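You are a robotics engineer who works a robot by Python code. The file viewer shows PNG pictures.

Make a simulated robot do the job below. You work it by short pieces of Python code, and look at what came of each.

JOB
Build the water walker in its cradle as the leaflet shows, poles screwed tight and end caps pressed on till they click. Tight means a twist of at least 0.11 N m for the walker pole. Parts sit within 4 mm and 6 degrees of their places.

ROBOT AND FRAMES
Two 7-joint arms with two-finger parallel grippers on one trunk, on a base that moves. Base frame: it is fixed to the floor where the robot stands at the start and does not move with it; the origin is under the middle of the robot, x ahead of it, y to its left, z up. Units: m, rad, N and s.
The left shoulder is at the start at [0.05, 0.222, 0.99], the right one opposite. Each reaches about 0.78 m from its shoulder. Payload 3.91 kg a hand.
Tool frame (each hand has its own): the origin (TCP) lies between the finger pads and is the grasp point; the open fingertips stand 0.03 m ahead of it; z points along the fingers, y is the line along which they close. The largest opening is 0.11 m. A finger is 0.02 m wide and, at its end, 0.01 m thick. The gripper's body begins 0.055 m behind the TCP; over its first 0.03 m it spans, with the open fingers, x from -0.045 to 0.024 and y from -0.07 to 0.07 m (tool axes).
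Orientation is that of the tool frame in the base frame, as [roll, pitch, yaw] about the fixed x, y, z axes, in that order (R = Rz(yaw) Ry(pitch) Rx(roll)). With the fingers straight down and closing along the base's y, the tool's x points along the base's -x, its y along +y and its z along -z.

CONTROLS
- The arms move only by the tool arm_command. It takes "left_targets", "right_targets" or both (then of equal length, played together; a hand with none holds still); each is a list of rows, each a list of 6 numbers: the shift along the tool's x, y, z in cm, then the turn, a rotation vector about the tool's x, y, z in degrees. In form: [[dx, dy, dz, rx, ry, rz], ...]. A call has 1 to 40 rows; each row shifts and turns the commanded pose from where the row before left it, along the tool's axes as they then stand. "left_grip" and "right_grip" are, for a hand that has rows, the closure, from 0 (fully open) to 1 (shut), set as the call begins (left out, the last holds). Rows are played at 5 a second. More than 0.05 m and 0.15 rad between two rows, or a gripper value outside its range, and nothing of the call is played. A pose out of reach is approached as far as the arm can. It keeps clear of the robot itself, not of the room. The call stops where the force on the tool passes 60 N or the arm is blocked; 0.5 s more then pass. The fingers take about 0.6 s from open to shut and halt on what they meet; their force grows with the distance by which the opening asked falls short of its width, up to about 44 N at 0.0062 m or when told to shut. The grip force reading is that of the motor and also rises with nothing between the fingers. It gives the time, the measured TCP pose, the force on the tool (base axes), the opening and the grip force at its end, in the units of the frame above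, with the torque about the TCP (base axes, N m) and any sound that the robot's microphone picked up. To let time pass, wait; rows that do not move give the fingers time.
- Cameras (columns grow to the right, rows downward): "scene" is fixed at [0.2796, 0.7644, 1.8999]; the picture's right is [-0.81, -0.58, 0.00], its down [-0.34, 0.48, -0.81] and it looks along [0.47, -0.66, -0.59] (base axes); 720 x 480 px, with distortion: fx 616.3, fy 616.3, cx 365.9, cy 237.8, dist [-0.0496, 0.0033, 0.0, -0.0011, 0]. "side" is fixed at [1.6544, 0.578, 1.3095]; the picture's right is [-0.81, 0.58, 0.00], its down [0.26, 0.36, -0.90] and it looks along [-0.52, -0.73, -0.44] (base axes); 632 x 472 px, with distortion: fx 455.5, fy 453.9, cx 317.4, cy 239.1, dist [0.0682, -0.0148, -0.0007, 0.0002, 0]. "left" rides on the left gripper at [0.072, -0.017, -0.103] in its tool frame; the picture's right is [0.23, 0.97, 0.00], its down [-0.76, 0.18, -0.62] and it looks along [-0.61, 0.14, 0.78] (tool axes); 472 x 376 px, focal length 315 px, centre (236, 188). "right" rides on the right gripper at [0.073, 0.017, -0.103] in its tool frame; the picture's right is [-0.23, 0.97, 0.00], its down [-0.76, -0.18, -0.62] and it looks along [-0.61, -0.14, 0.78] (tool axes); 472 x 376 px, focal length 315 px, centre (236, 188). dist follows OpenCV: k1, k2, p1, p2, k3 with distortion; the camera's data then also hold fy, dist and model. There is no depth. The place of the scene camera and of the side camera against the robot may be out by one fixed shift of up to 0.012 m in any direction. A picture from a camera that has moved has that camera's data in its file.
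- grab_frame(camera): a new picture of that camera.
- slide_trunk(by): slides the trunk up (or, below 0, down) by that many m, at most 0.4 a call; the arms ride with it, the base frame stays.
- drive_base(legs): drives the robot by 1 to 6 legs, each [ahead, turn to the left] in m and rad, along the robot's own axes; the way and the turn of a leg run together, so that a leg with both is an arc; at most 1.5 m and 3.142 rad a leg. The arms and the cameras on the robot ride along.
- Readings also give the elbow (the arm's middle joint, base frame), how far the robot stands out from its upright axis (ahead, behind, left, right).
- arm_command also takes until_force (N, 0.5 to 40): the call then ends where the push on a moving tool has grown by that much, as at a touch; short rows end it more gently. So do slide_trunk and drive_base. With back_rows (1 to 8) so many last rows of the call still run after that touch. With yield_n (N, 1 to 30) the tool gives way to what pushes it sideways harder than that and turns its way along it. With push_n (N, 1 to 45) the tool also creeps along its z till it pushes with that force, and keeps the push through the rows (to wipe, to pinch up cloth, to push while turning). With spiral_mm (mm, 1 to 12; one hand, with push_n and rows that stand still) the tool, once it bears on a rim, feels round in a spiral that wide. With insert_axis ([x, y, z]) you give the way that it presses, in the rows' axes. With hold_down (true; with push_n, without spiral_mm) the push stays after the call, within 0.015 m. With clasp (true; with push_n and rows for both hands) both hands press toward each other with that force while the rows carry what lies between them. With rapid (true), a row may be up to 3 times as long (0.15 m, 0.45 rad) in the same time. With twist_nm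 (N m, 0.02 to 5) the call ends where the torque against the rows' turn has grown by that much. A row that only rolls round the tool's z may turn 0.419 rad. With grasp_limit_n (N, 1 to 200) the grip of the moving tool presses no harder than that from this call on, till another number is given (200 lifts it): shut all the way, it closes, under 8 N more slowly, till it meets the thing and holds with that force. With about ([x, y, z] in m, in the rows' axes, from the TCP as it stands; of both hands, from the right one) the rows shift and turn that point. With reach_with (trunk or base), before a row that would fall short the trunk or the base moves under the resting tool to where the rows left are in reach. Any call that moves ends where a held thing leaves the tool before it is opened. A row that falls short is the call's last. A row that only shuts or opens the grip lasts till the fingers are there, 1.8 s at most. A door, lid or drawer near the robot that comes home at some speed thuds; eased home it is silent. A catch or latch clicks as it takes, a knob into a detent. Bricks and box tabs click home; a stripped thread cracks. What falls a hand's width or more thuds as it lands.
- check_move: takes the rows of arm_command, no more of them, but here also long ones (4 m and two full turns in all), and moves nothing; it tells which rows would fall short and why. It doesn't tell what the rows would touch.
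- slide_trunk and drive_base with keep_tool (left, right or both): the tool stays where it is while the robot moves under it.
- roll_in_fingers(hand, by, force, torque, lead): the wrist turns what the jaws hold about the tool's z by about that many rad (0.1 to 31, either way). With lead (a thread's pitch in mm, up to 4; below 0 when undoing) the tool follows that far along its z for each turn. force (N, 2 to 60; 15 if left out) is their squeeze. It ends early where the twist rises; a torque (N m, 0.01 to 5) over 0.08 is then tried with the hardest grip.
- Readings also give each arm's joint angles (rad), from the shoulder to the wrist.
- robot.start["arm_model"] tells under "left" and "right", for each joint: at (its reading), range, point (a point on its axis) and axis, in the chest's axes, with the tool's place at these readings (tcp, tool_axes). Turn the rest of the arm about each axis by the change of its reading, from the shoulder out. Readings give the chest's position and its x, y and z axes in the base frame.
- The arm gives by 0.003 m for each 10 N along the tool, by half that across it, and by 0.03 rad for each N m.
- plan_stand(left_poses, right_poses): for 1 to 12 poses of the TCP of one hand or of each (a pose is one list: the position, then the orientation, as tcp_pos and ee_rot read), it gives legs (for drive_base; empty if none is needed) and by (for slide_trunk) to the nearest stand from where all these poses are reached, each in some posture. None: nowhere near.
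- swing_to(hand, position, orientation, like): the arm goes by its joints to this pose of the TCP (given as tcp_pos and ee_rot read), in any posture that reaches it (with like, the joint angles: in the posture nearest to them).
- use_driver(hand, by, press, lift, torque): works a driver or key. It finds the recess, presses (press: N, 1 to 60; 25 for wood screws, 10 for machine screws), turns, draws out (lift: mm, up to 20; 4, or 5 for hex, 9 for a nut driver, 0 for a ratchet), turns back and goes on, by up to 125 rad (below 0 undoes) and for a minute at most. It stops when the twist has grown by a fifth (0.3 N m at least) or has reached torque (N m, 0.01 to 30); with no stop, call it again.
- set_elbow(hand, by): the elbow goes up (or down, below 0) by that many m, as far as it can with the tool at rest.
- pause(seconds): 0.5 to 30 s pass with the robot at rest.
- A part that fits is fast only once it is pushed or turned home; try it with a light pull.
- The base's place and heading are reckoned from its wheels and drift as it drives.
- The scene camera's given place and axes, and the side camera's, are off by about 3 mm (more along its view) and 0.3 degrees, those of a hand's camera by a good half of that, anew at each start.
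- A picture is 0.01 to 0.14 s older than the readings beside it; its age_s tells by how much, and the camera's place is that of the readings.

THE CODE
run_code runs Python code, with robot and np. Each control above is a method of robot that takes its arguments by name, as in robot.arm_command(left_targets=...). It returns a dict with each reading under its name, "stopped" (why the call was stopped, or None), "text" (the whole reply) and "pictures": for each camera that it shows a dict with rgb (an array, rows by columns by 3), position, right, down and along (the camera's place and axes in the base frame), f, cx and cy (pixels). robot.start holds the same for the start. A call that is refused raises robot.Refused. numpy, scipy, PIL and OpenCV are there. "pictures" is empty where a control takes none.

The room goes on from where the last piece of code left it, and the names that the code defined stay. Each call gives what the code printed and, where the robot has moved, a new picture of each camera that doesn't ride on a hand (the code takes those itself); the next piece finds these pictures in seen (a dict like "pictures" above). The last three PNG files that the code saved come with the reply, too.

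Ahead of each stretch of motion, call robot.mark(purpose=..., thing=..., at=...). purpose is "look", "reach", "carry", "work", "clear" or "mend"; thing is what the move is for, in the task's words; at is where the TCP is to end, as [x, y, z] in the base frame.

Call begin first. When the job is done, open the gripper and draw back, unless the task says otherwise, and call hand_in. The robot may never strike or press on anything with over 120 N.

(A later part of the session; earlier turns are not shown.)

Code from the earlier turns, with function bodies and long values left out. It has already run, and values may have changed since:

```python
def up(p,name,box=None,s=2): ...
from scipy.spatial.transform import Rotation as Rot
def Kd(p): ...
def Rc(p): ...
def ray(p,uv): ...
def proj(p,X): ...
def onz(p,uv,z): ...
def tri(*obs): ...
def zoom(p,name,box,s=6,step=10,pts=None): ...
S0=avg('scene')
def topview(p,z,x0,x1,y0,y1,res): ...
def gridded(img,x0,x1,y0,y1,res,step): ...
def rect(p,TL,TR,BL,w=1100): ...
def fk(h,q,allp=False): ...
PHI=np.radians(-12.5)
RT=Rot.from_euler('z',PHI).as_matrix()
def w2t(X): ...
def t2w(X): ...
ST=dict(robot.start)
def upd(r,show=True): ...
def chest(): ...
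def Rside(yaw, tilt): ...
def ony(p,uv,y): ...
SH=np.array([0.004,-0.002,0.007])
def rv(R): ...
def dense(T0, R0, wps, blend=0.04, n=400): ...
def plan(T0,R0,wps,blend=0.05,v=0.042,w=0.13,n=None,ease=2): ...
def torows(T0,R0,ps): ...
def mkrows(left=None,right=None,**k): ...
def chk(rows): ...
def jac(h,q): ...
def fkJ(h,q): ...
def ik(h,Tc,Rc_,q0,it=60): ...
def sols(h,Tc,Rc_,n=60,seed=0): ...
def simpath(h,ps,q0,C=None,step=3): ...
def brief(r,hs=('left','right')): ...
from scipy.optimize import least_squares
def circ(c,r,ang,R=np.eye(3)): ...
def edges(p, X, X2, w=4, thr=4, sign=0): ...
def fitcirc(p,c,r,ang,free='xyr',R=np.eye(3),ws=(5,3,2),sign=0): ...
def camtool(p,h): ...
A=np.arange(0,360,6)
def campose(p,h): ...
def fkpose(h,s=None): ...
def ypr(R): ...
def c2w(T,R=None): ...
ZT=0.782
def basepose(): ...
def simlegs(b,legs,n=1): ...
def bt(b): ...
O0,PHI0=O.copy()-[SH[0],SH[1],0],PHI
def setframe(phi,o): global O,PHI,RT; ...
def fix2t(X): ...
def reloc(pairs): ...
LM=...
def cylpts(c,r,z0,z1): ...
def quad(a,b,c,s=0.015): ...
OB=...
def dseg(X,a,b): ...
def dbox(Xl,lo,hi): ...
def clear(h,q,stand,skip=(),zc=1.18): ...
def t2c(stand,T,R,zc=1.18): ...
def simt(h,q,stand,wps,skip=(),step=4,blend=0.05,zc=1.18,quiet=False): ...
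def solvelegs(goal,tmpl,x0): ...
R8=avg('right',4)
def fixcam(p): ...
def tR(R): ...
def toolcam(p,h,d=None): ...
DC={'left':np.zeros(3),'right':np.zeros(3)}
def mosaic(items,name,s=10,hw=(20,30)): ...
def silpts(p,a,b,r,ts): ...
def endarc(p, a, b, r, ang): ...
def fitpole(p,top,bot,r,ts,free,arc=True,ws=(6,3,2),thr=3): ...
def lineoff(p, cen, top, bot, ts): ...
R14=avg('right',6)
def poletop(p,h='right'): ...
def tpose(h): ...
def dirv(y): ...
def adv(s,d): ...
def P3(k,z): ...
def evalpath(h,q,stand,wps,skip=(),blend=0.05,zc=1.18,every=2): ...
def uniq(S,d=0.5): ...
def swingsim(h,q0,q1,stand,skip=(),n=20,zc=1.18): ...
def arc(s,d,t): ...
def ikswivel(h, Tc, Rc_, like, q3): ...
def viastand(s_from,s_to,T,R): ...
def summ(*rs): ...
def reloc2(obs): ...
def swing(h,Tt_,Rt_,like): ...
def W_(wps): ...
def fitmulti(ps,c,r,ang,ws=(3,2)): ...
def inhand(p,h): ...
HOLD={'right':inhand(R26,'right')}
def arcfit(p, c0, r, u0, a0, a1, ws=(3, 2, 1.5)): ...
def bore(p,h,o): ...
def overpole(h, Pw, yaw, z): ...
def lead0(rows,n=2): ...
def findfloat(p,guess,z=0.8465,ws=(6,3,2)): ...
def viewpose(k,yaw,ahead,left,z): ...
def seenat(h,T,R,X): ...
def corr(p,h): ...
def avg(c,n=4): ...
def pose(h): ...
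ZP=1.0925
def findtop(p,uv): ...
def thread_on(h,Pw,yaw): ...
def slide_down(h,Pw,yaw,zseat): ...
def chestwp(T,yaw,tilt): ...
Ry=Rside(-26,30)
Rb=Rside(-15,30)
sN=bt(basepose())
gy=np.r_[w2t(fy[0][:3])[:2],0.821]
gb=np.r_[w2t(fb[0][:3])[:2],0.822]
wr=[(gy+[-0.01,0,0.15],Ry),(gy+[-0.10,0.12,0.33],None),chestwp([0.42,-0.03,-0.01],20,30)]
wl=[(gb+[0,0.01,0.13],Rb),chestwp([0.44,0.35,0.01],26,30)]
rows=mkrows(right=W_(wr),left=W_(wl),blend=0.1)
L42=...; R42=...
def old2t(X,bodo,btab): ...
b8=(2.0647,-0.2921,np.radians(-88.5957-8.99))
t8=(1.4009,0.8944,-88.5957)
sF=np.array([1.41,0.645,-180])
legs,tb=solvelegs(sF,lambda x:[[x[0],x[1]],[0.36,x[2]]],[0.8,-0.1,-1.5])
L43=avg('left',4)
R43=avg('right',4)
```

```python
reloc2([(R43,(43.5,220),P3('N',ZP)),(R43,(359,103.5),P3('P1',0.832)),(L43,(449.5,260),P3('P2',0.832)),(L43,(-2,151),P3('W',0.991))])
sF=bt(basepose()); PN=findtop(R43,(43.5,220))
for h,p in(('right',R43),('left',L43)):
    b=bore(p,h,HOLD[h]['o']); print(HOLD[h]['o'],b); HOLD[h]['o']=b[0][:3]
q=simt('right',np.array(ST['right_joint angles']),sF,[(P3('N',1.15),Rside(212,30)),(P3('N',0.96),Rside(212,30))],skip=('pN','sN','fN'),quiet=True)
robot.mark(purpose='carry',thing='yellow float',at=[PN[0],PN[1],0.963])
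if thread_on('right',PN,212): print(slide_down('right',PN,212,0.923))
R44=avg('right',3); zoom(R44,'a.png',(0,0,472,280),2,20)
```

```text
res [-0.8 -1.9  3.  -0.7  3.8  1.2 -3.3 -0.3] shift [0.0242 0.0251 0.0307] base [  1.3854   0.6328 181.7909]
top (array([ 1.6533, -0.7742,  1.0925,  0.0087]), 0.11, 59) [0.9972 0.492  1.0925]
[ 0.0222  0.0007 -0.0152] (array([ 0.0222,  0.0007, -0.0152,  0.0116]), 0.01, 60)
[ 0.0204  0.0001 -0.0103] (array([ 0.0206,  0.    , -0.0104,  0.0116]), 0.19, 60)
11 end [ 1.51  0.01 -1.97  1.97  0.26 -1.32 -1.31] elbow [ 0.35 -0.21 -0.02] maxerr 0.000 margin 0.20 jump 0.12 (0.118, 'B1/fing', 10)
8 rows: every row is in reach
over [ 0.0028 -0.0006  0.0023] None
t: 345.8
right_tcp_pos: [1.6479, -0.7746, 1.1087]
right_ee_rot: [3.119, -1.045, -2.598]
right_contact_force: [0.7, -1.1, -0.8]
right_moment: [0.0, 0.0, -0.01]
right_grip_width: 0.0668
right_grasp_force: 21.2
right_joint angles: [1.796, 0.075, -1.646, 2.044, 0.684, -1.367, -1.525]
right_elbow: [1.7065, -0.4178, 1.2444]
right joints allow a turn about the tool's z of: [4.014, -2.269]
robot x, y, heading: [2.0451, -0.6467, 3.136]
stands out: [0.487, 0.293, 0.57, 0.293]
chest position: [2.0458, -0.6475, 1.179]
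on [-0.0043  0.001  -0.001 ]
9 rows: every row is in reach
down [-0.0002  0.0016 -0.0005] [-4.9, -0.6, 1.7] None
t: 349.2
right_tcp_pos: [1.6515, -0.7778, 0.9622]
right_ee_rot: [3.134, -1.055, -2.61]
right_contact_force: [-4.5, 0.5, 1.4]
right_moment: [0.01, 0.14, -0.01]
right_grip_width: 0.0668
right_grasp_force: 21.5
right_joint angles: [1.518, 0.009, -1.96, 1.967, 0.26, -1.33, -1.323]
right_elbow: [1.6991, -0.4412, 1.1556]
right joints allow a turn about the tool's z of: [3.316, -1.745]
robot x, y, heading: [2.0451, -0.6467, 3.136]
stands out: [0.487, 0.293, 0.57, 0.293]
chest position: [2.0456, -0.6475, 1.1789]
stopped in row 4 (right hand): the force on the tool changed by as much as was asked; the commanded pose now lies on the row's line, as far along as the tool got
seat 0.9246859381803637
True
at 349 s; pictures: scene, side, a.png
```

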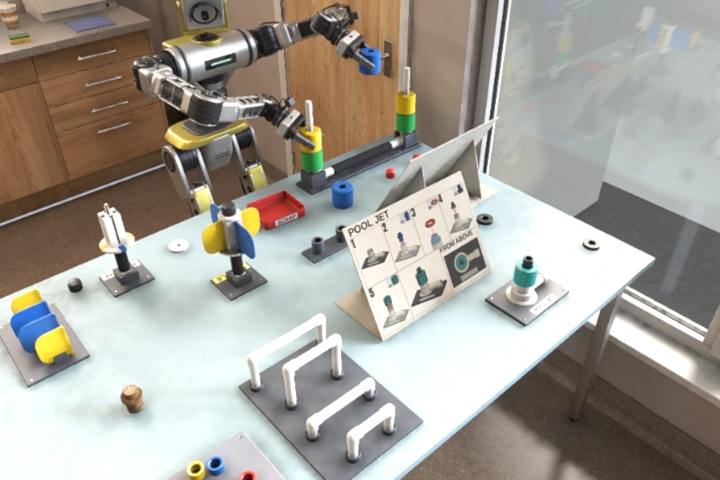

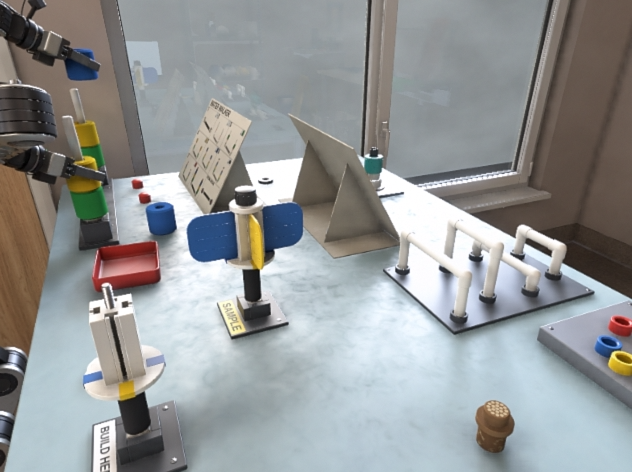

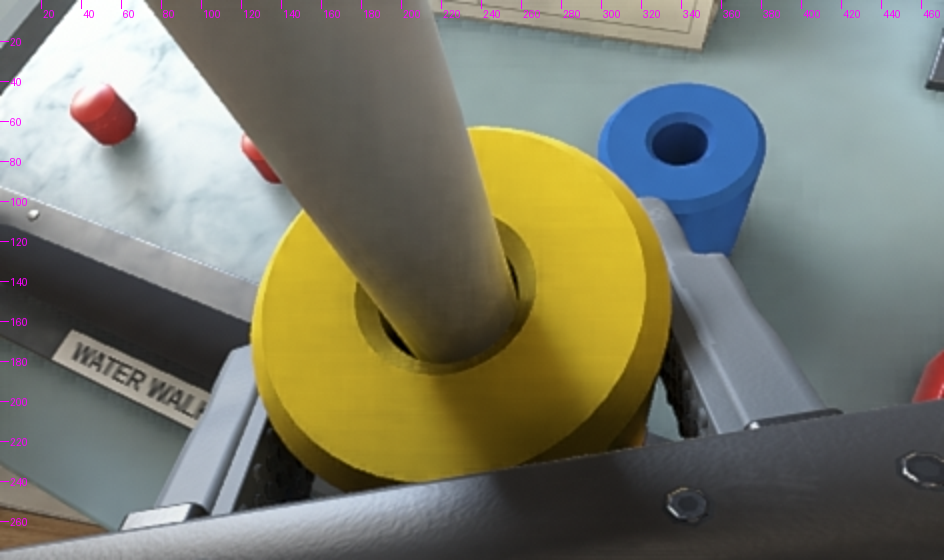

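```python
T,R=pose('right'); PN=T+R@HOLD['right']['o']+[-0.0015,0,0]; print(PN)
OB['fN']=cylpts(LM['N'],0.035,0.85,0.993)
tr=[old2t(onz(R14,uv,0.815),b8,t8) for uv in[(263,120),(362,100),(368,196),(277,211)]]; print(tr)
OB['tray']=quad(tr[0],tr[1],tr[3])
OB['cradle']=quad([0.96,0.46,0.845],[1.035,0.46,0.845],[0.96,0.535,0.845])
f=findfloat(R44,t2w(LM['B1'])); g=np.r_[w2t(f[0][:3])[:2],0.822]; print(f,g)
Tt,Rt=tpose('right')
for yaw in(240,250):
    Rg=Rside(yaw,30)
    wr=[(Tt-dirv(212)*0.085+[0,0,0.01],Rt),(P3('N',0.97)+[0.0,0.155,0],Rside(228,30)),(g+[0.03,0.11,0.115],Rg),(g-dirv(yaw+10)*0.055+[0,0,0.075],Rg)]
    q=simt('right',np.array(ST['right_joint angles']),sF,wr+[(g,Rg)],skip=('B1',),step=1,blend=0.035)
Tl=viewpose('W',226,0.07,0.115,1.165); wl=[(Tl,Rside(226,30))]; print(seenat('left',Tl,Rside(226,30),[P3('W',1.09)]))
q=simt('left',np.array(ST['left_joint angles']),sF,wl+[(P3('W',1.15),Rside(228,30)),(P3('W',1.03),Rside(228,30))],skip=('pW','sW','fW'),quiet=True)
```

```text
[ 1.6522 -0.7734  0.9906]
[array([0.9913, 0.6041, 0.815 ]), array([0.8732, 0.6099, 0.815 ]), array([0.8682, 0.7654, 0.815 ]), array([1.0034, 0.7596, 0.815 ])]
(array([ 1.494 , -0.7691,  0.8465,  0.0116]), 0.01, 60) [0.8378 0.4913 0.822 ]
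   0 [ 1.52  0.02 -1.96  2.02  0.25 -1.37 -1.31] e 0.000 [ 0.35 -0.21 -0.02] (0.009, 'fN/fing')
   1 [ 1.52  0.03 -1.97  2.12  0.24 -1.46 -1.28] e 0.000 [ 0.35 -0.21 -0.02] (0.013, 'fN/fing')
   2 [ 1.52  0.08 -2.    2.27  0.2  -1.55 -1.25] e 0.000 [ 0.35 -0.23 -0.02] (0.026, 'fN/fing')
   3 [ 1.59  0.28 -2.09  2.36  0.11 -1.34 -1.28] e 0.000 [ 0.34 -0.29 -0.  ] (0.025, 'fN/fing')
   4 [ 1.67  0.49 -2.17  2.38  0.02 -1.07 -1.32] e 0.000 [ 0.32 -0.35  0.01] (0.035, 'fN/fing')
   5 [ 1.73  0.64 -2.24  2.3  -0.06 -0.76 -1.36] e 0.000 [ 0.3  -0.39  0.03] (0.048, 'fN/fing')
   6 [ 1.72  0.62 -2.23  2.12 -0.08 -0.55 -1.36] e 0.000 [ 0.3  -0.38  0.03] (0.04, 'fN/fing')
   7 [ 1.69  0.56 -2.2   1.93 -0.1  -0.37 -1.36] e 0.000 [ 0.31 -0.37  0.02] (0.042, 'fN/fing')
   8 [ 1.62  0.48 -2.15  1.72 -0.14 -0.19 -1.35] e 0.000 [ 0.32 -0.35  0.  ] (0.054, 'fN/fing')
   9 [ 1.54  0.37 -2.11  1.56 -0.15 -0.17 -1.35] e 0.000 [ 0.33 -0.31 -0.02] (0.052, 'fN/fing')
   10 [ 1.45  0.26 -2.08  1.41 -0.17 -0.16 -1.35] e 0.000 [ 0.34 -0.28 -0.05] (0.039, 'fN/body')
   11 [ 1.33  0.17 -2.03  1.23 -0.22 -0.11 -1.37] e 0.000 [ 0.34 -0.25 -0.08] (0.028, 'cradle/body')
   12 [ 1.24  0.1  -1.98  1.08 -0.26 -0.06 -1.39] e 0.000 [ 0.33 -0.23 -0.1 ] (0.017, 'cradle/body')
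   13 [ 1.2   0.06 -1.95  1.   -0.28 -0.03 -1.4 ] e 0.000 [ 0.32 -0.22 -0.12] (0.013, 'cradle/body')
14 end [ 1.2   0.06 -1.95  1.   -0.28 -0.03 -1.4 ] elbow [ 0.32 -0.22 -0.12] maxerr 0.000 margin 0.14 jump 0.31 (0.009, 'fN/fing', 0)
   0 [ 1.52  0.02 -1.96  2.02  0.25 -1.37 -1.31] e 0.000 [ 0.35 -0.21 -0.02] (0.009, 'fN/fing')
   1 [ 1.52  0.03 -1.97  2.12  0.24 -1.46 -1.28] e 0.000 [ 0.35 -0.21 -0.02] (0.013, 'fN/fing')
   2 [ 1.52  0.08 -2.01  2.27  0.2  -1.55 -1.25] e 0.000 [ 0.35 -0.23 -0.02] (0.026, 'fN/fing')
   3 [ 1.59  0.29 -2.09  2.36  0.11 -1.34 -1.28] e 0.000 [ 0.34 -0.29 -0.  ] (0.025, 'fN/fing')
   4 [ 1.67  0.49 -2.17  2.38  0.02 -1.07 -1.32] e 0.000 [ 0.32 -0.35  0.02] (0.036, 'fN/fing')
   5 [ 1.73  0.64 -2.24  2.3  -0.06 -0.74 -1.37] e 0.000 [ 0.3  -0.39  0.03] (0.048, 'fN/fing')
   6 [ 1.73  0.63 -2.23  2.1  -0.11 -0.46 -1.38] e 0.000 [ 0.3  -0.39  0.03] (0.041, 'fN/fing')
   7 [ 1.67  0.58 -2.18  1.88 -0.16 -0.2  -1.38] e 0.000 [ 0.31 -0.37  0.02] (0.042, 'fN/fing')
   8 [ 1.58  0.51 -2.09  1.62 -0.23  0.06 -1.4 ] e 0.000 [ 0.32 -0.35 -0.01] (0.053, 'fN/fing')
   9 [ 1.49  0.39 -2.04  1.44 -0.23  0.11 -1.41] e 0.000 [ 0.33 -0.32 -0.03] (0.055, 'fN/fing')
   10 [ 1.4   0.28 -2.    1.27 -0.24  0.13 -1.43] e 0.000 [ 0.34 -0.29 -0.06] (0.054, 'fN/fing')
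   11 [ 1.29  0.17 -1.95  1.1  -0.26  0.17 -1.48] e 0.000 [ 0.33 -0.25 -0.09] (0.036, 'cradle/body')
   12 [ 1.21  0.09 -1.9   0.95 -0.28  0.21 -1.52] e 0.000 [ 0.33 -0.23 -0.11] (0.028, 'tray/block')
   13 [ 1.17  0.04 -1.88  0.87 -0.28  0.24 -1.54] e 0.000 [ 0.32 -0.22 -0.12] (0.023, 'tray/block')
14 end [ 1.17  0.04 -1.88  0.87 -0.28  0.24 -1.54] elbow [ 0.32 -0.22 -0.12] maxerr 0.000 margin 0.14 jump 0.32 (0.009, 'fN/fing', 0)
[[57. 92.]]
11 end [ 1.86  1.76 -2.02  2.04  0.41 -1.12 -1.7 ] elbow [ 0.02  0.52 -0.02] maxerr 0.000 margin 0.20 jump 0.11 (0.112, 'wall/fing', 9)
at 349 s; pictures: none, as the robot has not moved
```

```python
yaw=245; Rg=Rside(yaw,30); g[2]=0.823
wr=[(Tt-dirv(212)*0.085+[0,0,0.01],Rt),(P3('N',0.97)+[0.0,0.155,0],Rside(226,30)),(g+[0.03,0.11,0.115],Rside(240,30)),(g-dirv(yaw+10)*0.055+[0,0,0.075],Rg)]
rows=lead0(mkrows(right=W_(wr),left=W_(wl),blend=0.035,v=0.035))
robot.mark(purpose='reach',thing='blue float',at=t2w(g).tolist())
if chk(mkrows(right=W_(wr+[(g,Rg)]),left=W_(wl),blend=0.035,v=0.035)):
    r=brief(robot.arm_command(**rows,right_grip=0.04))
    L45=avg('left',4);R45=avg('right',4)
    f=findfloat(R45,t2w(g)); print(f,w2t(f[0][:3]))
    zoom(L45,'a.png',(0,40,240,260),4,10,pts=proj(L45,[t2w(P3('W',ZP))])); zoom(R45,'b.png',(0,0,472,280),2,20,pts=proj(R45,circ(f[0][:3],0.0116,A)))
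```

```text
17 rows: every row is in reach
t: 353.0
left_tcp_pos: [1.6038, -1.0861, 1.1647]
left_ee_rot: [3.141, -1.043, -2.375]
left_contact_force: [-0.4, -0.3, -0.4]
left_moment: [-0.01, 0.0, 0.0]
left_grip_width: 0.0678
left_grasp_force: 22.0
left_joint angles: [1.991, 1.421, -1.71, 2.199, 0.735, -1.658, -1.733]
left_elbow: [1.9343, -1.1615, 1.203]
right_tcp_pos: [1.5132, -0.7194, 0.8962]
right_ee_rot: [-3.119, -1.042, -2.071]
right_contact_force: [0.3, -0.1, -0.5]
right_moment: [0.0, 0.02, 0.0]
right_grip_width: 0.1051
right_grasp_force: 0.1
right_joint angles: [1.463, 0.288, -2.065, 1.4, -0.15, -0.035, -1.405]
right_elbow: [1.7095, -0.3565, 1.1403]
left joints allow a turn about the tool's z of: [1.222, -4.712]
right joints allow a turn about the tool's z of: [6.283, -3.142]
robot x, y, heading: [2.0451, -0.6467, 3.136]
stands out: [0.603, 0.293, 0.577, 0.362]
chest position: [2.0457, -0.6475, 1.179]
(array([ 1.4945, -0.7692,  0.8465,  0.0116]), 0.02, 60) [0.8383 0.4913 0.8465]
at 353 s; pictures: scene, side, a.png, b.png
```

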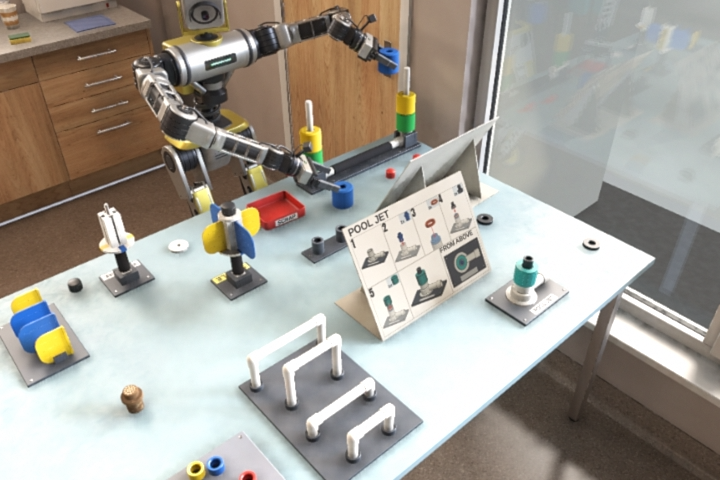

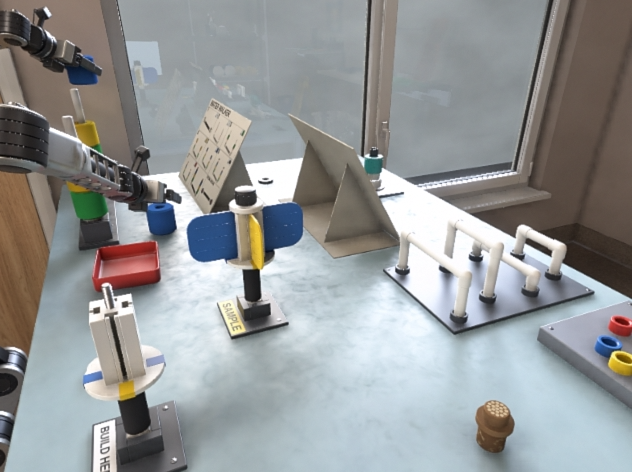

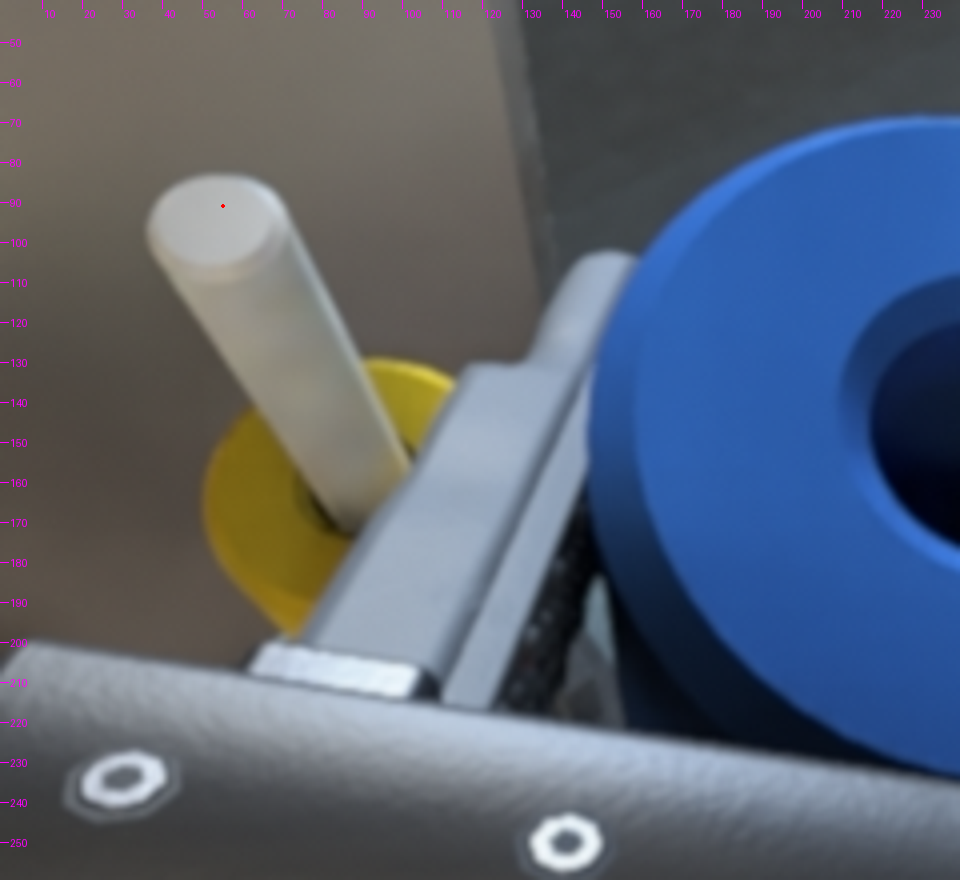

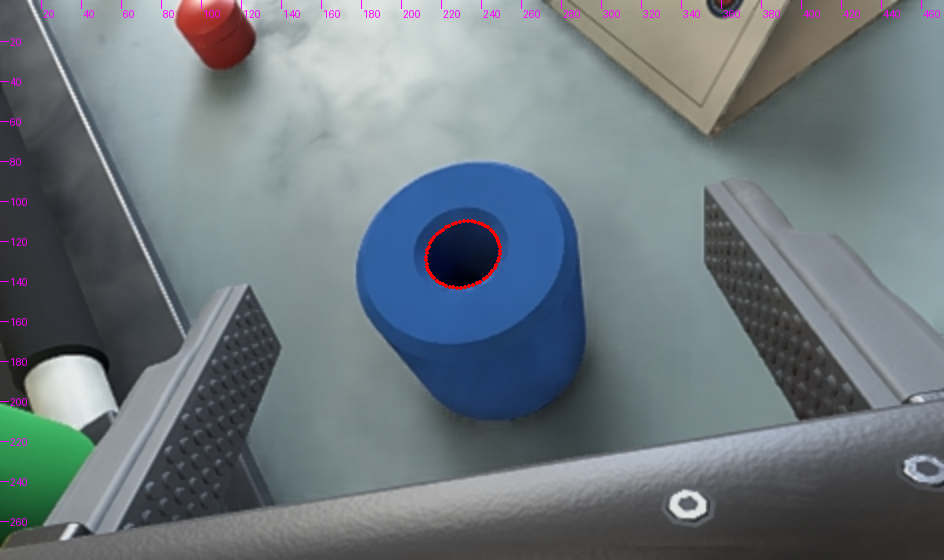

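```python
PW=findtop(L45,(52.3,94.5)); print(np.linalg.norm((PW-PN)[:2]))
g=np.r_[w2t(f[0][:3])[:2],0.823]
r=upd(robot.arm_command(**mkrows(right=W_([(g,Rg)]),v=0.028)),False); print(r['stopped'],ST['right_contact_force']); assert not r['stopped']
brief(robot.arm_command(right_targets=[[0]*6],right_grip=1,grasp_limit_n=25),['right'])
R46=avg('right',4); HOLD['right']=inhand(R46,'right'); OB.pop('B1')
assert 0.064<ST['right_grip_width']<0.07
PP={'right':PN,'left':PW}; YW={'right':214,'left':228}
def op(h,dz,z0=None): return overpole(h,PP[h],YW[h],(ZP if z0 is None else z0)+HOLD[h]['drop']+dz)
T,R=pose('right')
wr=[(T+RT@[-0.005,0.02,0.12],R),(np.r_[(T+RT@[0.02,0.04,0])[:2],1.165],None),op('right',0.035),op('right',0.011)]
q=simt('right',np.array(ST['right_joint angles']),sF,[(w2t(a),None if b is None else RT.T@b) for a,b in wr],step=1,blend=0.06)
rows=mkrows(right=wr,left=[op('left',0.025),op('left',0.011)],blend=0.06); chk(rows)
```

```text
top (array([ 1.6369, -1.2134,  1.0925,  0.0087]), 0.11, 58) [0.9967 0.0525 1.0925]
0.4402733716670523
None [0.2, 0.4, 0.7]
t: 356.7
right_tcp_pos: [1.4927, -0.7725, 0.8246]
right_ee_rot: [3.141, -1.054, -2.04]
right_contact_force: [0.0, -0.1, 0.9]
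right_mean force: [0.34, 0.15, 0.01]
right_moment: [-0.04, -0.01, -0.03]
right_grip_width: 0.0675
right_grasp_force: 22.1
right_joint angles: [1.18, 0.052, -1.908, 0.937, -0.26, 0.103, -1.501]
right_elbow: [1.7237, -0.4273, 1.0608]
right joints allow a turn about the tool's z of: [5.76, -2.269]
robot x, y, heading: [2.0451, -0.6467, 3.136]
stands out: [0.605, 0.293, 0.577, 0.293]
chest position: [2.0458, -0.6475, 1.179]
in hand (array([ 1.4947, -0.7607,  0.8643,  0.0116]), 0.63, 51) offset [0.0016 0.0101 0.0411]
   0 [ 1.23  0.07 -1.94  0.99 -0.24  0.08 -1.47] e 0.000 [ 0.33 -0.23 -0.11] (0.026, 'cradle/body')
   1 [ 1.32  0.11 -1.99  1.09 -0.21  0.05 -1.42] e 0.000 [ 0.34 -0.24 -0.08] (0.04, 'fN/body')
   2 [ 1.46  0.14 -2.06  1.21 -0.16  0.02 -1.35] e 0.000 [ 0.34 -0.25 -0.04] (0.044, 'fN/body')
   3 [ 1.59  0.17 -2.11  1.31 -0.11  0.01 -1.29] e 0.000 [ 0.35 -0.26 -0.  ] (0.046, 'fN/body')
   4 [ 1.75  0.17 -2.19  1.43 -0.03 -0.08 -1.21] e 0.000 [ 0.34 -0.26  0.04] (0.043, 'fN/body')
   5 [ 1.91  0.16 -2.25  1.53  0.07 -0.14 -1.14] e 0.000 [ 0.33 -0.25  0.09] (0.052, 'fN/body')
   6 [ 2.06  0.14 -2.3   1.61  0.17 -0.17 -1.08] e 0.000 [ 0.32 -0.25  0.13] (0.056, 'pN/body')
   7 [ 2.22  0.1  -2.35  1.66  0.28 -0.18 -1.02] e 0.000 [ 0.3  -0.24  0.17] (0.055, 'pN/body')
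   8 [ 2.39  0.04 -2.4   1.71  0.41 -0.18 -0.95] e 0.000 [ 0.26 -0.22  0.21] (0.069, 'pN/body')
   9 [ 2.56 -0.04 -2.41  1.81  0.55 -0.24 -0.87] e 0.000 [ 0.23 -0.2   0.24] (0.079, 'pN/fing')
   10 [ 2.69 -0.13 -2.36  1.91  0.68 -0.33 -0.8 ] e 0.000 [ 0.19 -0.17  0.26] (0.072, 'pN/block')
   11 [ 2.82 -0.22 -2.3   1.97  0.83 -0.38 -0.74] e 0.000 [ 0.15 -0.14  0.27] (0.068, 'pN/fing')
   12 [ 2.86 -0.27 -2.25  2.    0.89 -0.44 -0.71] e 0.000 [ 0.14 -0.13  0.27] (0.061, 'pN/fing')
   13 [ 2.81 -0.28 -2.24  2.01  0.84 -0.49 -0.68] e 0.000 [ 0.15 -0.13  0.26] (0.051, 'pN/fing')
14 end [ 2.81 -0.28 -2.24  2.01  0.84 -0.49 -0.68] elbow [ 0.15 -0.13  0.26] maxerr 0.000 margin 0.10 jump 0.17 (0.026, 'cradle/body', 0)
14 rows: every row is in reach
at 357 s; pictures: scene, side
```

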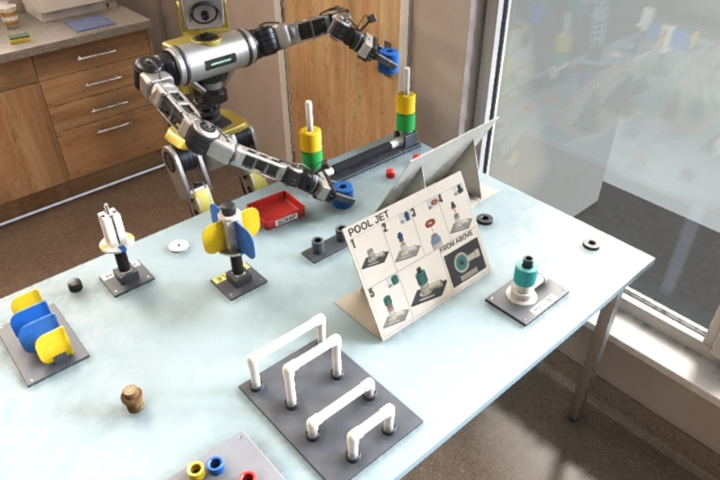

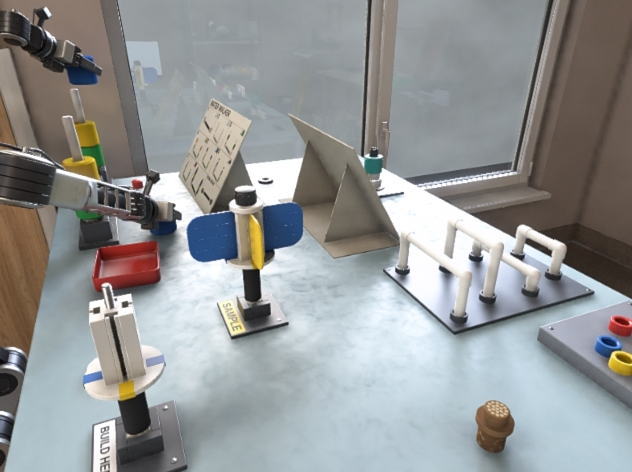

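```python
def inhand(p,h,c0):
    T,R=campose(p,h); T=T-R@DC[h]
    x=fitcirc(p,[c0[0],c0[1],0.848],0.0116,A,free='xy',ws=(7,4,2)); x=fitcirc(p,x[0][:3],0.0116,A,free='xyz',ws=(3,2)); o=R.T@(x[0][:3]-T); ax=R.T@np.array([0,0,1.])
    print('in hand',x,'offset',(x[0][:3]-T).round(4)); zoom(p,'a.png',(100,40,370,260),3,20,pts=proj(p,circ(x[0][:3],0.0116,A))); return dict(o=o,ax=ax,drop=T[2]-ZT)
HOLD['right']=inhand(R46,'right',f[0])
wr=[(T+RT@[-0.01,0.01,0.05],R),(T+RT@[-0.01,0.075,0.15],tR(Rside(222,30))),(np.r_[(T+RT@[0.02,0.085,0])[:2],1.165],tR(Rside(208,30))),op('right',0.035),op('right',0.011)]
q=simt('right',np.array(ST['right_joint angles']),sF,[(w2t(a),None if b is None else RT.T@b) for a,b in wr],step=1,blend=0.06)
rows=mkrows(right=wr,left=[op('left',0.025),op('left',0.011)],blend=0.06); chk(rows)
```

```text
in hand (array([ 1.4937, -0.7682,  0.8476,  0.0116]), 0.01, 60) offset [0.0006 0.0026 0.0244]
   0 [ 1.23  0.07 -1.94  0.98 -0.24  0.09 -1.47] e 0.000 [ 0.33 -0.22 -0.11] (0.027, 'cradle/body')
   1 [ 1.31  0.1  -1.98  1.06 -0.21  0.07 -1.42] e 0.000 [ 0.34 -0.23 -0.08] (0.046, 'fN/body')
   2 [ 1.46  0.16 -2.08  1.25 -0.14 -0.09 -1.32] e 0.000 [ 0.34 -0.25 -0.04] (0.05, 'fN/body')
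   3 [ 1.61  0.19 -2.18  1.43 -0.03 -0.26 -1.24] e 0.000 [ 0.35 -0.26  0.  ] (0.054, 'fN/body')
   4 [ 1.75  0.2  -2.24  1.57  0.11 -0.41 -1.2 ] e 0.000 [ 0.34 -0.27  0.04] (0.055, 'fN/body')
   5 [ 1.89  0.2  -2.28  1.67  0.25 -0.49 -1.18] e 0.000 [ 0.33 -0.27  0.08] (0.058, 'fN/body')
   6 [ 2.03  0.19 -2.3   1.74  0.39 -0.52 -1.18] e 0.000 [ 0.32 -0.26  0.12] (0.074, 'pN/body')
   7 [ 2.18  0.17 -2.31  1.79  0.55 -0.53 -1.19] e 0.000 [ 0.3  -0.26  0.16] (0.068, 'pN/body')
   8 [ 2.33  0.14 -2.33  1.82  0.73 -0.52 -1.21] e 0.000 [ 0.28 -0.25  0.19] (0.074, 'pN/body')
   9 [ 2.47  0.08 -2.32  1.86  0.91 -0.54 -1.22] e 0.000 [ 0.25 -0.23  0.22] (0.083, 'pN/body')
   10 [ 2.53  0.06 -2.26  1.92  0.95 -0.57 -1.2 ] e 0.000 [ 0.23 -0.22  0.24] (0.079, 'pN/fing')
   11 [ 2.57  0.02 -2.19  1.97  0.97 -0.63 -1.15] e 0.000 [ 0.22 -0.21  0.24] (0.067, 'pN/fing')
   12 [ 2.6  -0.03 -2.11  2.01  1.01 -0.68 -1.11] e 0.000 [ 0.21 -0.2   0.25] (0.062, 'pN/fing')
   13 [ 2.6  -0.07 -2.07  2.03  0.98 -0.72 -1.06] e 0.000 [ 0.21 -0.18  0.25] (0.06, 'pN/fing')
   14 [ 2.56 -0.09 -2.08  2.04  0.93 -0.75 -1.01] e 0.000 [ 0.22 -0.18  0.24] (0.05, 'pN/fing')
15 end [ 2.56 -0.09 -2.08  2.04  0.93 -0.75 -1.01] elbow [ 0.22 -0.18  0.24] maxerr 0.000 margin 0.24 jump 0.19 (0.027, 'cradle/body', 0)
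15 rows: every row is in reach
at 357 s; pictures: scene, side, a.png
```

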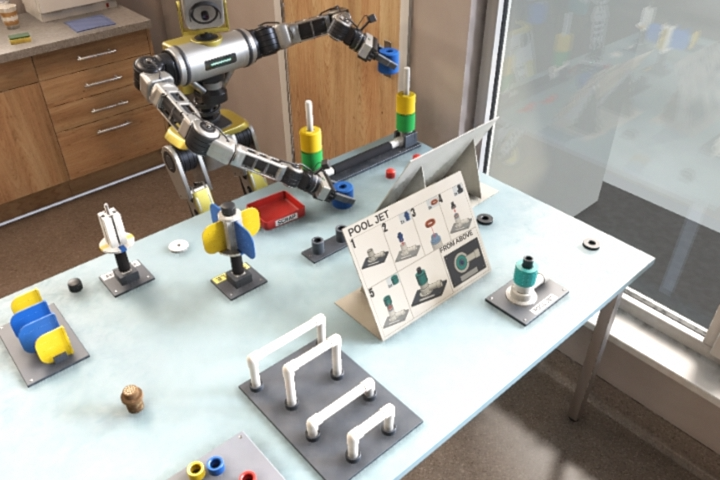

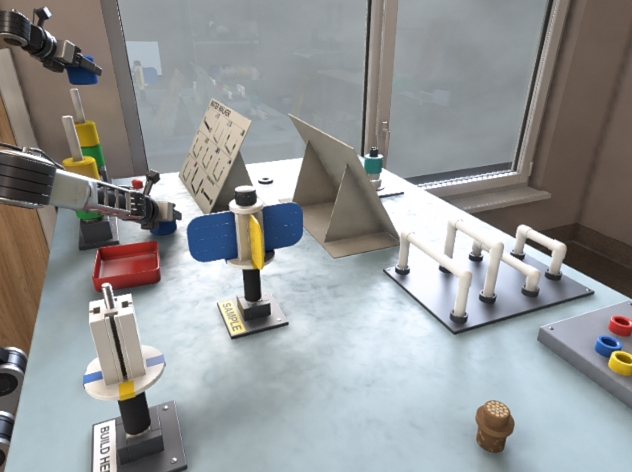

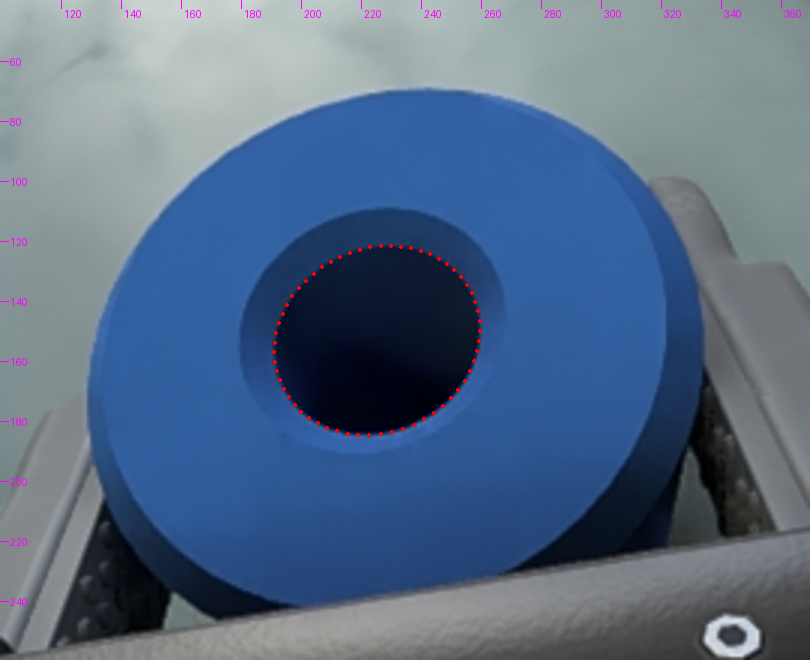

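```python
PP['right']=PN=np.array([1.6502,-0.7738,ZP]); wr[-2:]=[op('right',0.035),op('right',0.011)]
H2=('left','right')
def both(dzs,z0=None,**k): return mkrows(**{h:[op(h,d,z0) for d in dzs] for h in H2},**k)
def rep(r,dz,z0=None):
    upd(r,False); print(r['stopped'],[((pose(h)[0]-op(h,dz,z0)[0]).round(4),ST[h+'_contact_force']) for h in H2],[l for l in r['text'].split('\n') if 'sound' in l or 'heard' in l]); return not r['stopped']
robot.mark(purpose='carry',thing='blue floats',at=[PN[0],PN[1],1.034])
ok=rep(robot.arm_command(**mkrows(right=wr,left=[op('left',0.025),op('left',0.011)],blend=0.06)),0.011)
ok=ok and rep(robot.arm_command(**both([0.005,-0.022],blend=0.002,v=0.005,ease=0),until_force=7),-0.022)
ok=ok and rep(robot.arm_command(**both([0.065,0.008],0.993,blend=0.004,v=0.02)),0.008,0.993)
if ok: rep(robot.arm_command(**{h+'_targets':torows(*pose(h),[(pose(h)[0]-[0,0,0.004*i],pose(h)[1]) for i in range(1,6)]) for h in H2},until_force=4),0,0.993)
print(ST['left_joint angles'],ST['right_joint angles'])
L47=avg('left',3);R47=avg('right',3); up(np.hstack([L47['rgb'],R47['rgb']]),'a.png',s=1.5)
```

```text
None [(array([ 0.0004, -0.0001, -0.0005]), [1.1, 0.4, -0.1]), (array([0.0004, 0.0029, 0.0042]), [-0.3, -0.4, -0.5])] []
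stopped in row 6 (left hand): the force on the tool changed by as much as was asked; the commanded pose now lies on the row's line, as far along as the tool got [(array([-0.0009,  0.0009,  0.0196]), [-0.7, 0.3, 0.4]), (array([ 0.0008, -0.0013,  0.0158]), [0.4, 0.2, 0.7])] []
[1.988, 1.763, -1.77, 2.072, 0.66, -1.306, -1.99] [2.426, -0.065, -2.039, 2.046, 0.866, -0.862, -1.059]
at 362 s; pictures: scene, side, a.png
```

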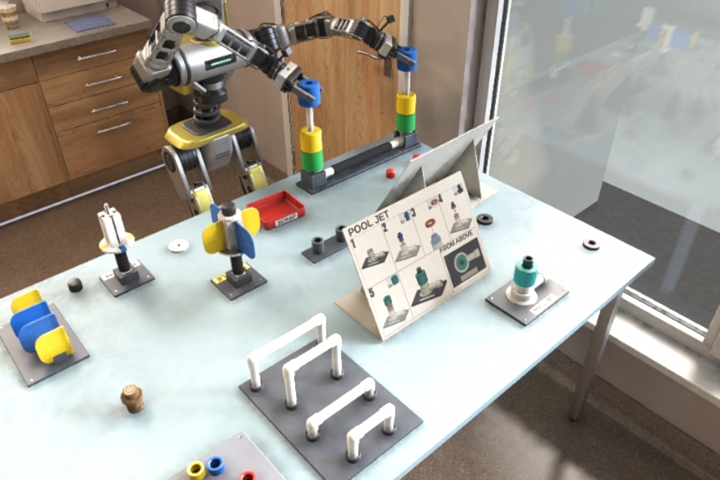

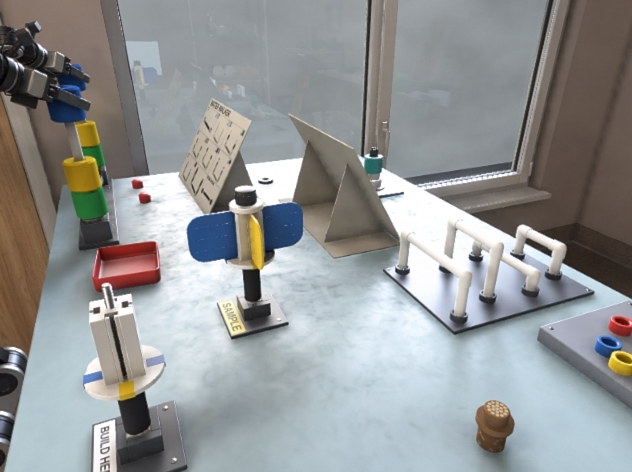

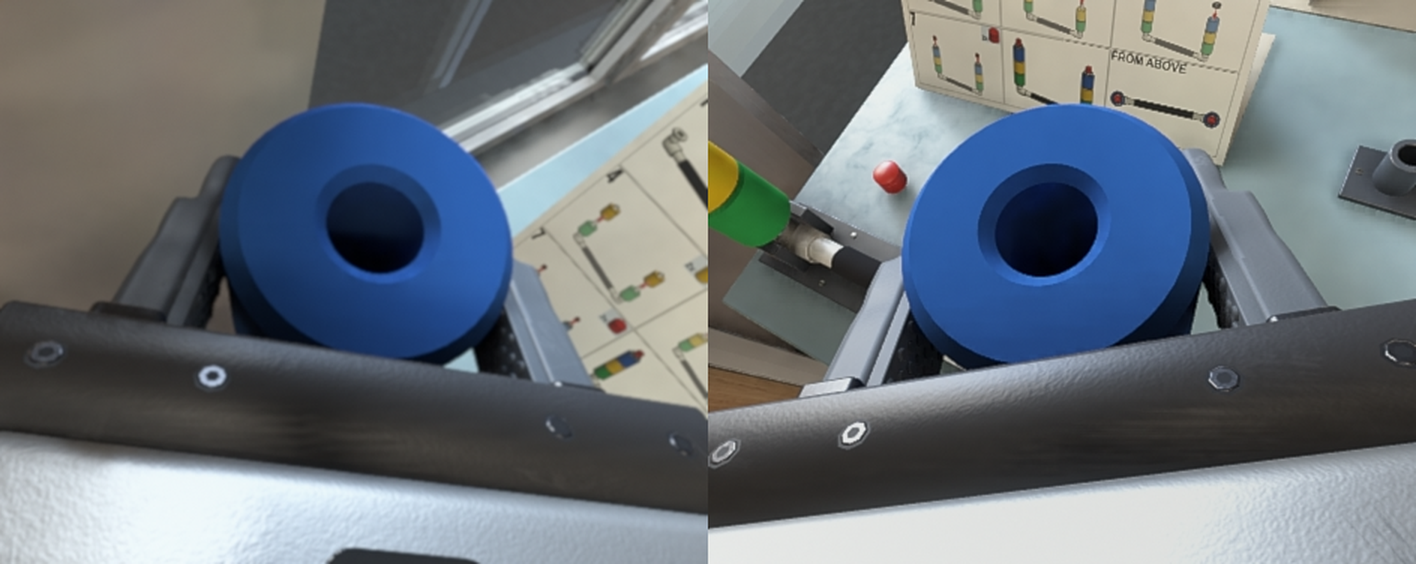

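```python
D47=avg('side',8);S47=avg('scene',8)
print(HOLD['left']['o'],bore(L47,'left',HOLD['left']['o']),bore(L45,'left',HOLD['left']['o']))
M=Rot.from_euler('z',PHI-PHI0).as_matrix()
def t2fix(X): return Rot.from_euler('z',PHI0).apply(X)+O0+SH
def cyloff(p,c,z0,z1,r,n=14):
    d=np.array(p['position'])-c; d[2]=0; d/=np.linalg.norm(d); e=np.array([-d[1],d[0],0]); x=np.array([0,r]); ts=np.linspace(0,1,n)
    def Mo(y,k=0): return silpts(p,np.r_[c[:2],z1]+e*y[0],np.r_[c[:2],z0]+e*y[0],y[1],ts+k*0.01)
    for w in(2.5,2,1.5):
        E,nn,ok=edges(p,Mo(x),Mo(x,1),w,thr=2)
        s=least_squares(lambda y:((proj(p,Mo(y))-E)*nn).sum(1)[ok],x,loss='soft_l1',f_scale=0.3,x_scale=1e-3); x=s.x
    return M@e,x
for p in(D47,S47):
    c=t2fix(LM['W']); e,a=cyloff(p,c,1.104,1.118,0.034); _,b=cyloff(p,c,1.03,1.08,0.0107); _,y=cyloff(p,c,0.945,0.99,0.034); print(e,a,b,y,'float-pole',a[0]-b[0])
zoom(D47,'a.png',(50,55,110,150),8,5); zoom(S47,'b.png',(380,35,435,125),8,5)
```

```text
[ 0.0206  0.     -0.0104] (array([ 0.0206,  0.0001, -0.0117,  0.0116]), 0.19, 60) (array([ 0.0206,  0.0001, -0.0104,  0.0116]), 0.1, 60)
[-0.9998 -0.021   0.    ] [-0.0069  0.0339] [-0.0002  0.0098] [0.0023 0.03  ] float-pole -0.006735473587727452
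[-0.7433 -0.669   0.    ] [-0.0039  0.0357] [-0.0011  0.0105] [-0.0028  0.0358] float-pole -0.0028256637244770955
at 362 s; pictures: a.png, b.png
```

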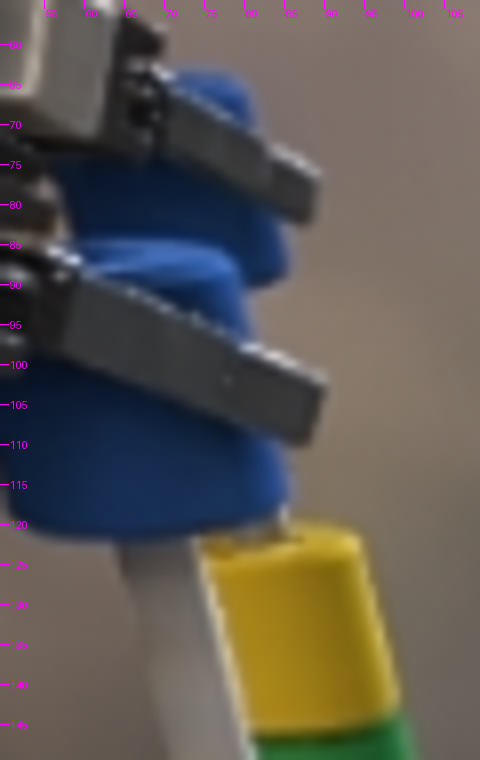

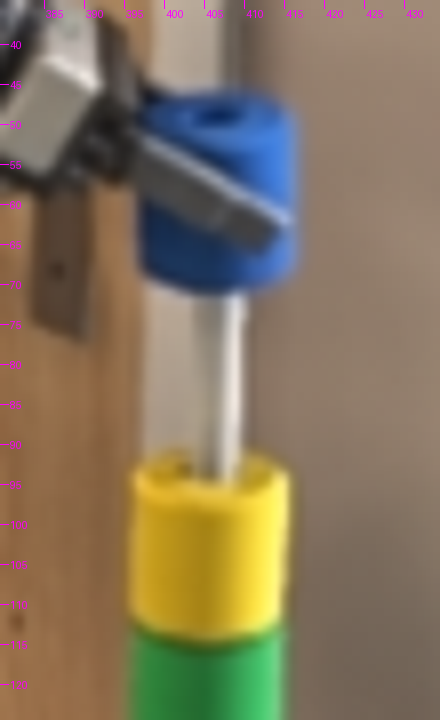

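```python
h='left'; T,R=pose(h)
HOLD[h]['o']=np.array([0.0206,0.0001,-0.0117]); a=HOLD[h]['ax']-0.045*np.array([0.5,0,0.866]); HOLD[h]['ax']=a/np.linalg.norm(a)
bot=T+R@(HOLD[h]['o']-0.065*HOLD[h]['ax']); print(bot-PW)
PP[h]=np.r_[bot[:2]+[-0.003,-0.0012],ZP]; print(PP[h]-PW)
ok=rep(robot.arm_command(**mkrows(left=[op('left',-0.003),op('left',-0.024)],right=[op('right',-0.008),op('right',-0.024)],blend=0.002,v=0.005,ease=0),until_force=7),-0.024)
L48=avg('left',3); print(bore(L48,'left',HOLD['left']['o']))
ok=ok and rep(robot.arm_command(**both([0.065,0.008],0.993,blend=0.004,v=0.016)),0.008,0.993)
if ok: rep(robot.arm_command(**{h+'_targets':torows(*pose(h),[(pose(h)[0]-[0,0,0.004*i],pose(h)[1]) for i in range(1,6)]) for h in H2},until_force=4),0,0.993)
L49=avg('left',3);R49=avg('right',3); up(np.hstack([L49['rgb'],R49['rgb']]),'a.png',s=1.5)
S49=avg('scene',4); zoom(S49,'b.png',(280,50,440,190),6,10)
```

```text
[-0.0026 -0.0004 -0.0022]
[-0.0056 -0.0016  0.    ]
None [(array([0.0001, 0.0008, 0.0002]), [-0.3, -0.7, 0.3]), (array([ 0.0008, -0.    , -0.0005]), [-0.2, -0.4, -0.4])] []
(array([ 0.02  ,  0.0003, -0.0107,  0.0116]), 0.2, 60)
None [(array([ 0.002 , -0.0009, -0.001 ]), [0.4, 0.1, -0.4]), (array([-0.0004,  0.0006,  0.0011]), [0.2, -0.3, -0.5])] []
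stopped in row 4 (left hand): the force on the tool changed by as much as was asked; the commanded pose now lies on the row's line, as far along as the tool got [(array([-0.0005, -0.001 ,  0.0015]), [-0.5, 0.1, 0.4]), (array([ 0.0007, -0.0007,  0.0004]), [0.1, -0.5, 0.4])] []
at 367 s; pictures: scene, side, a.png, b.png
```

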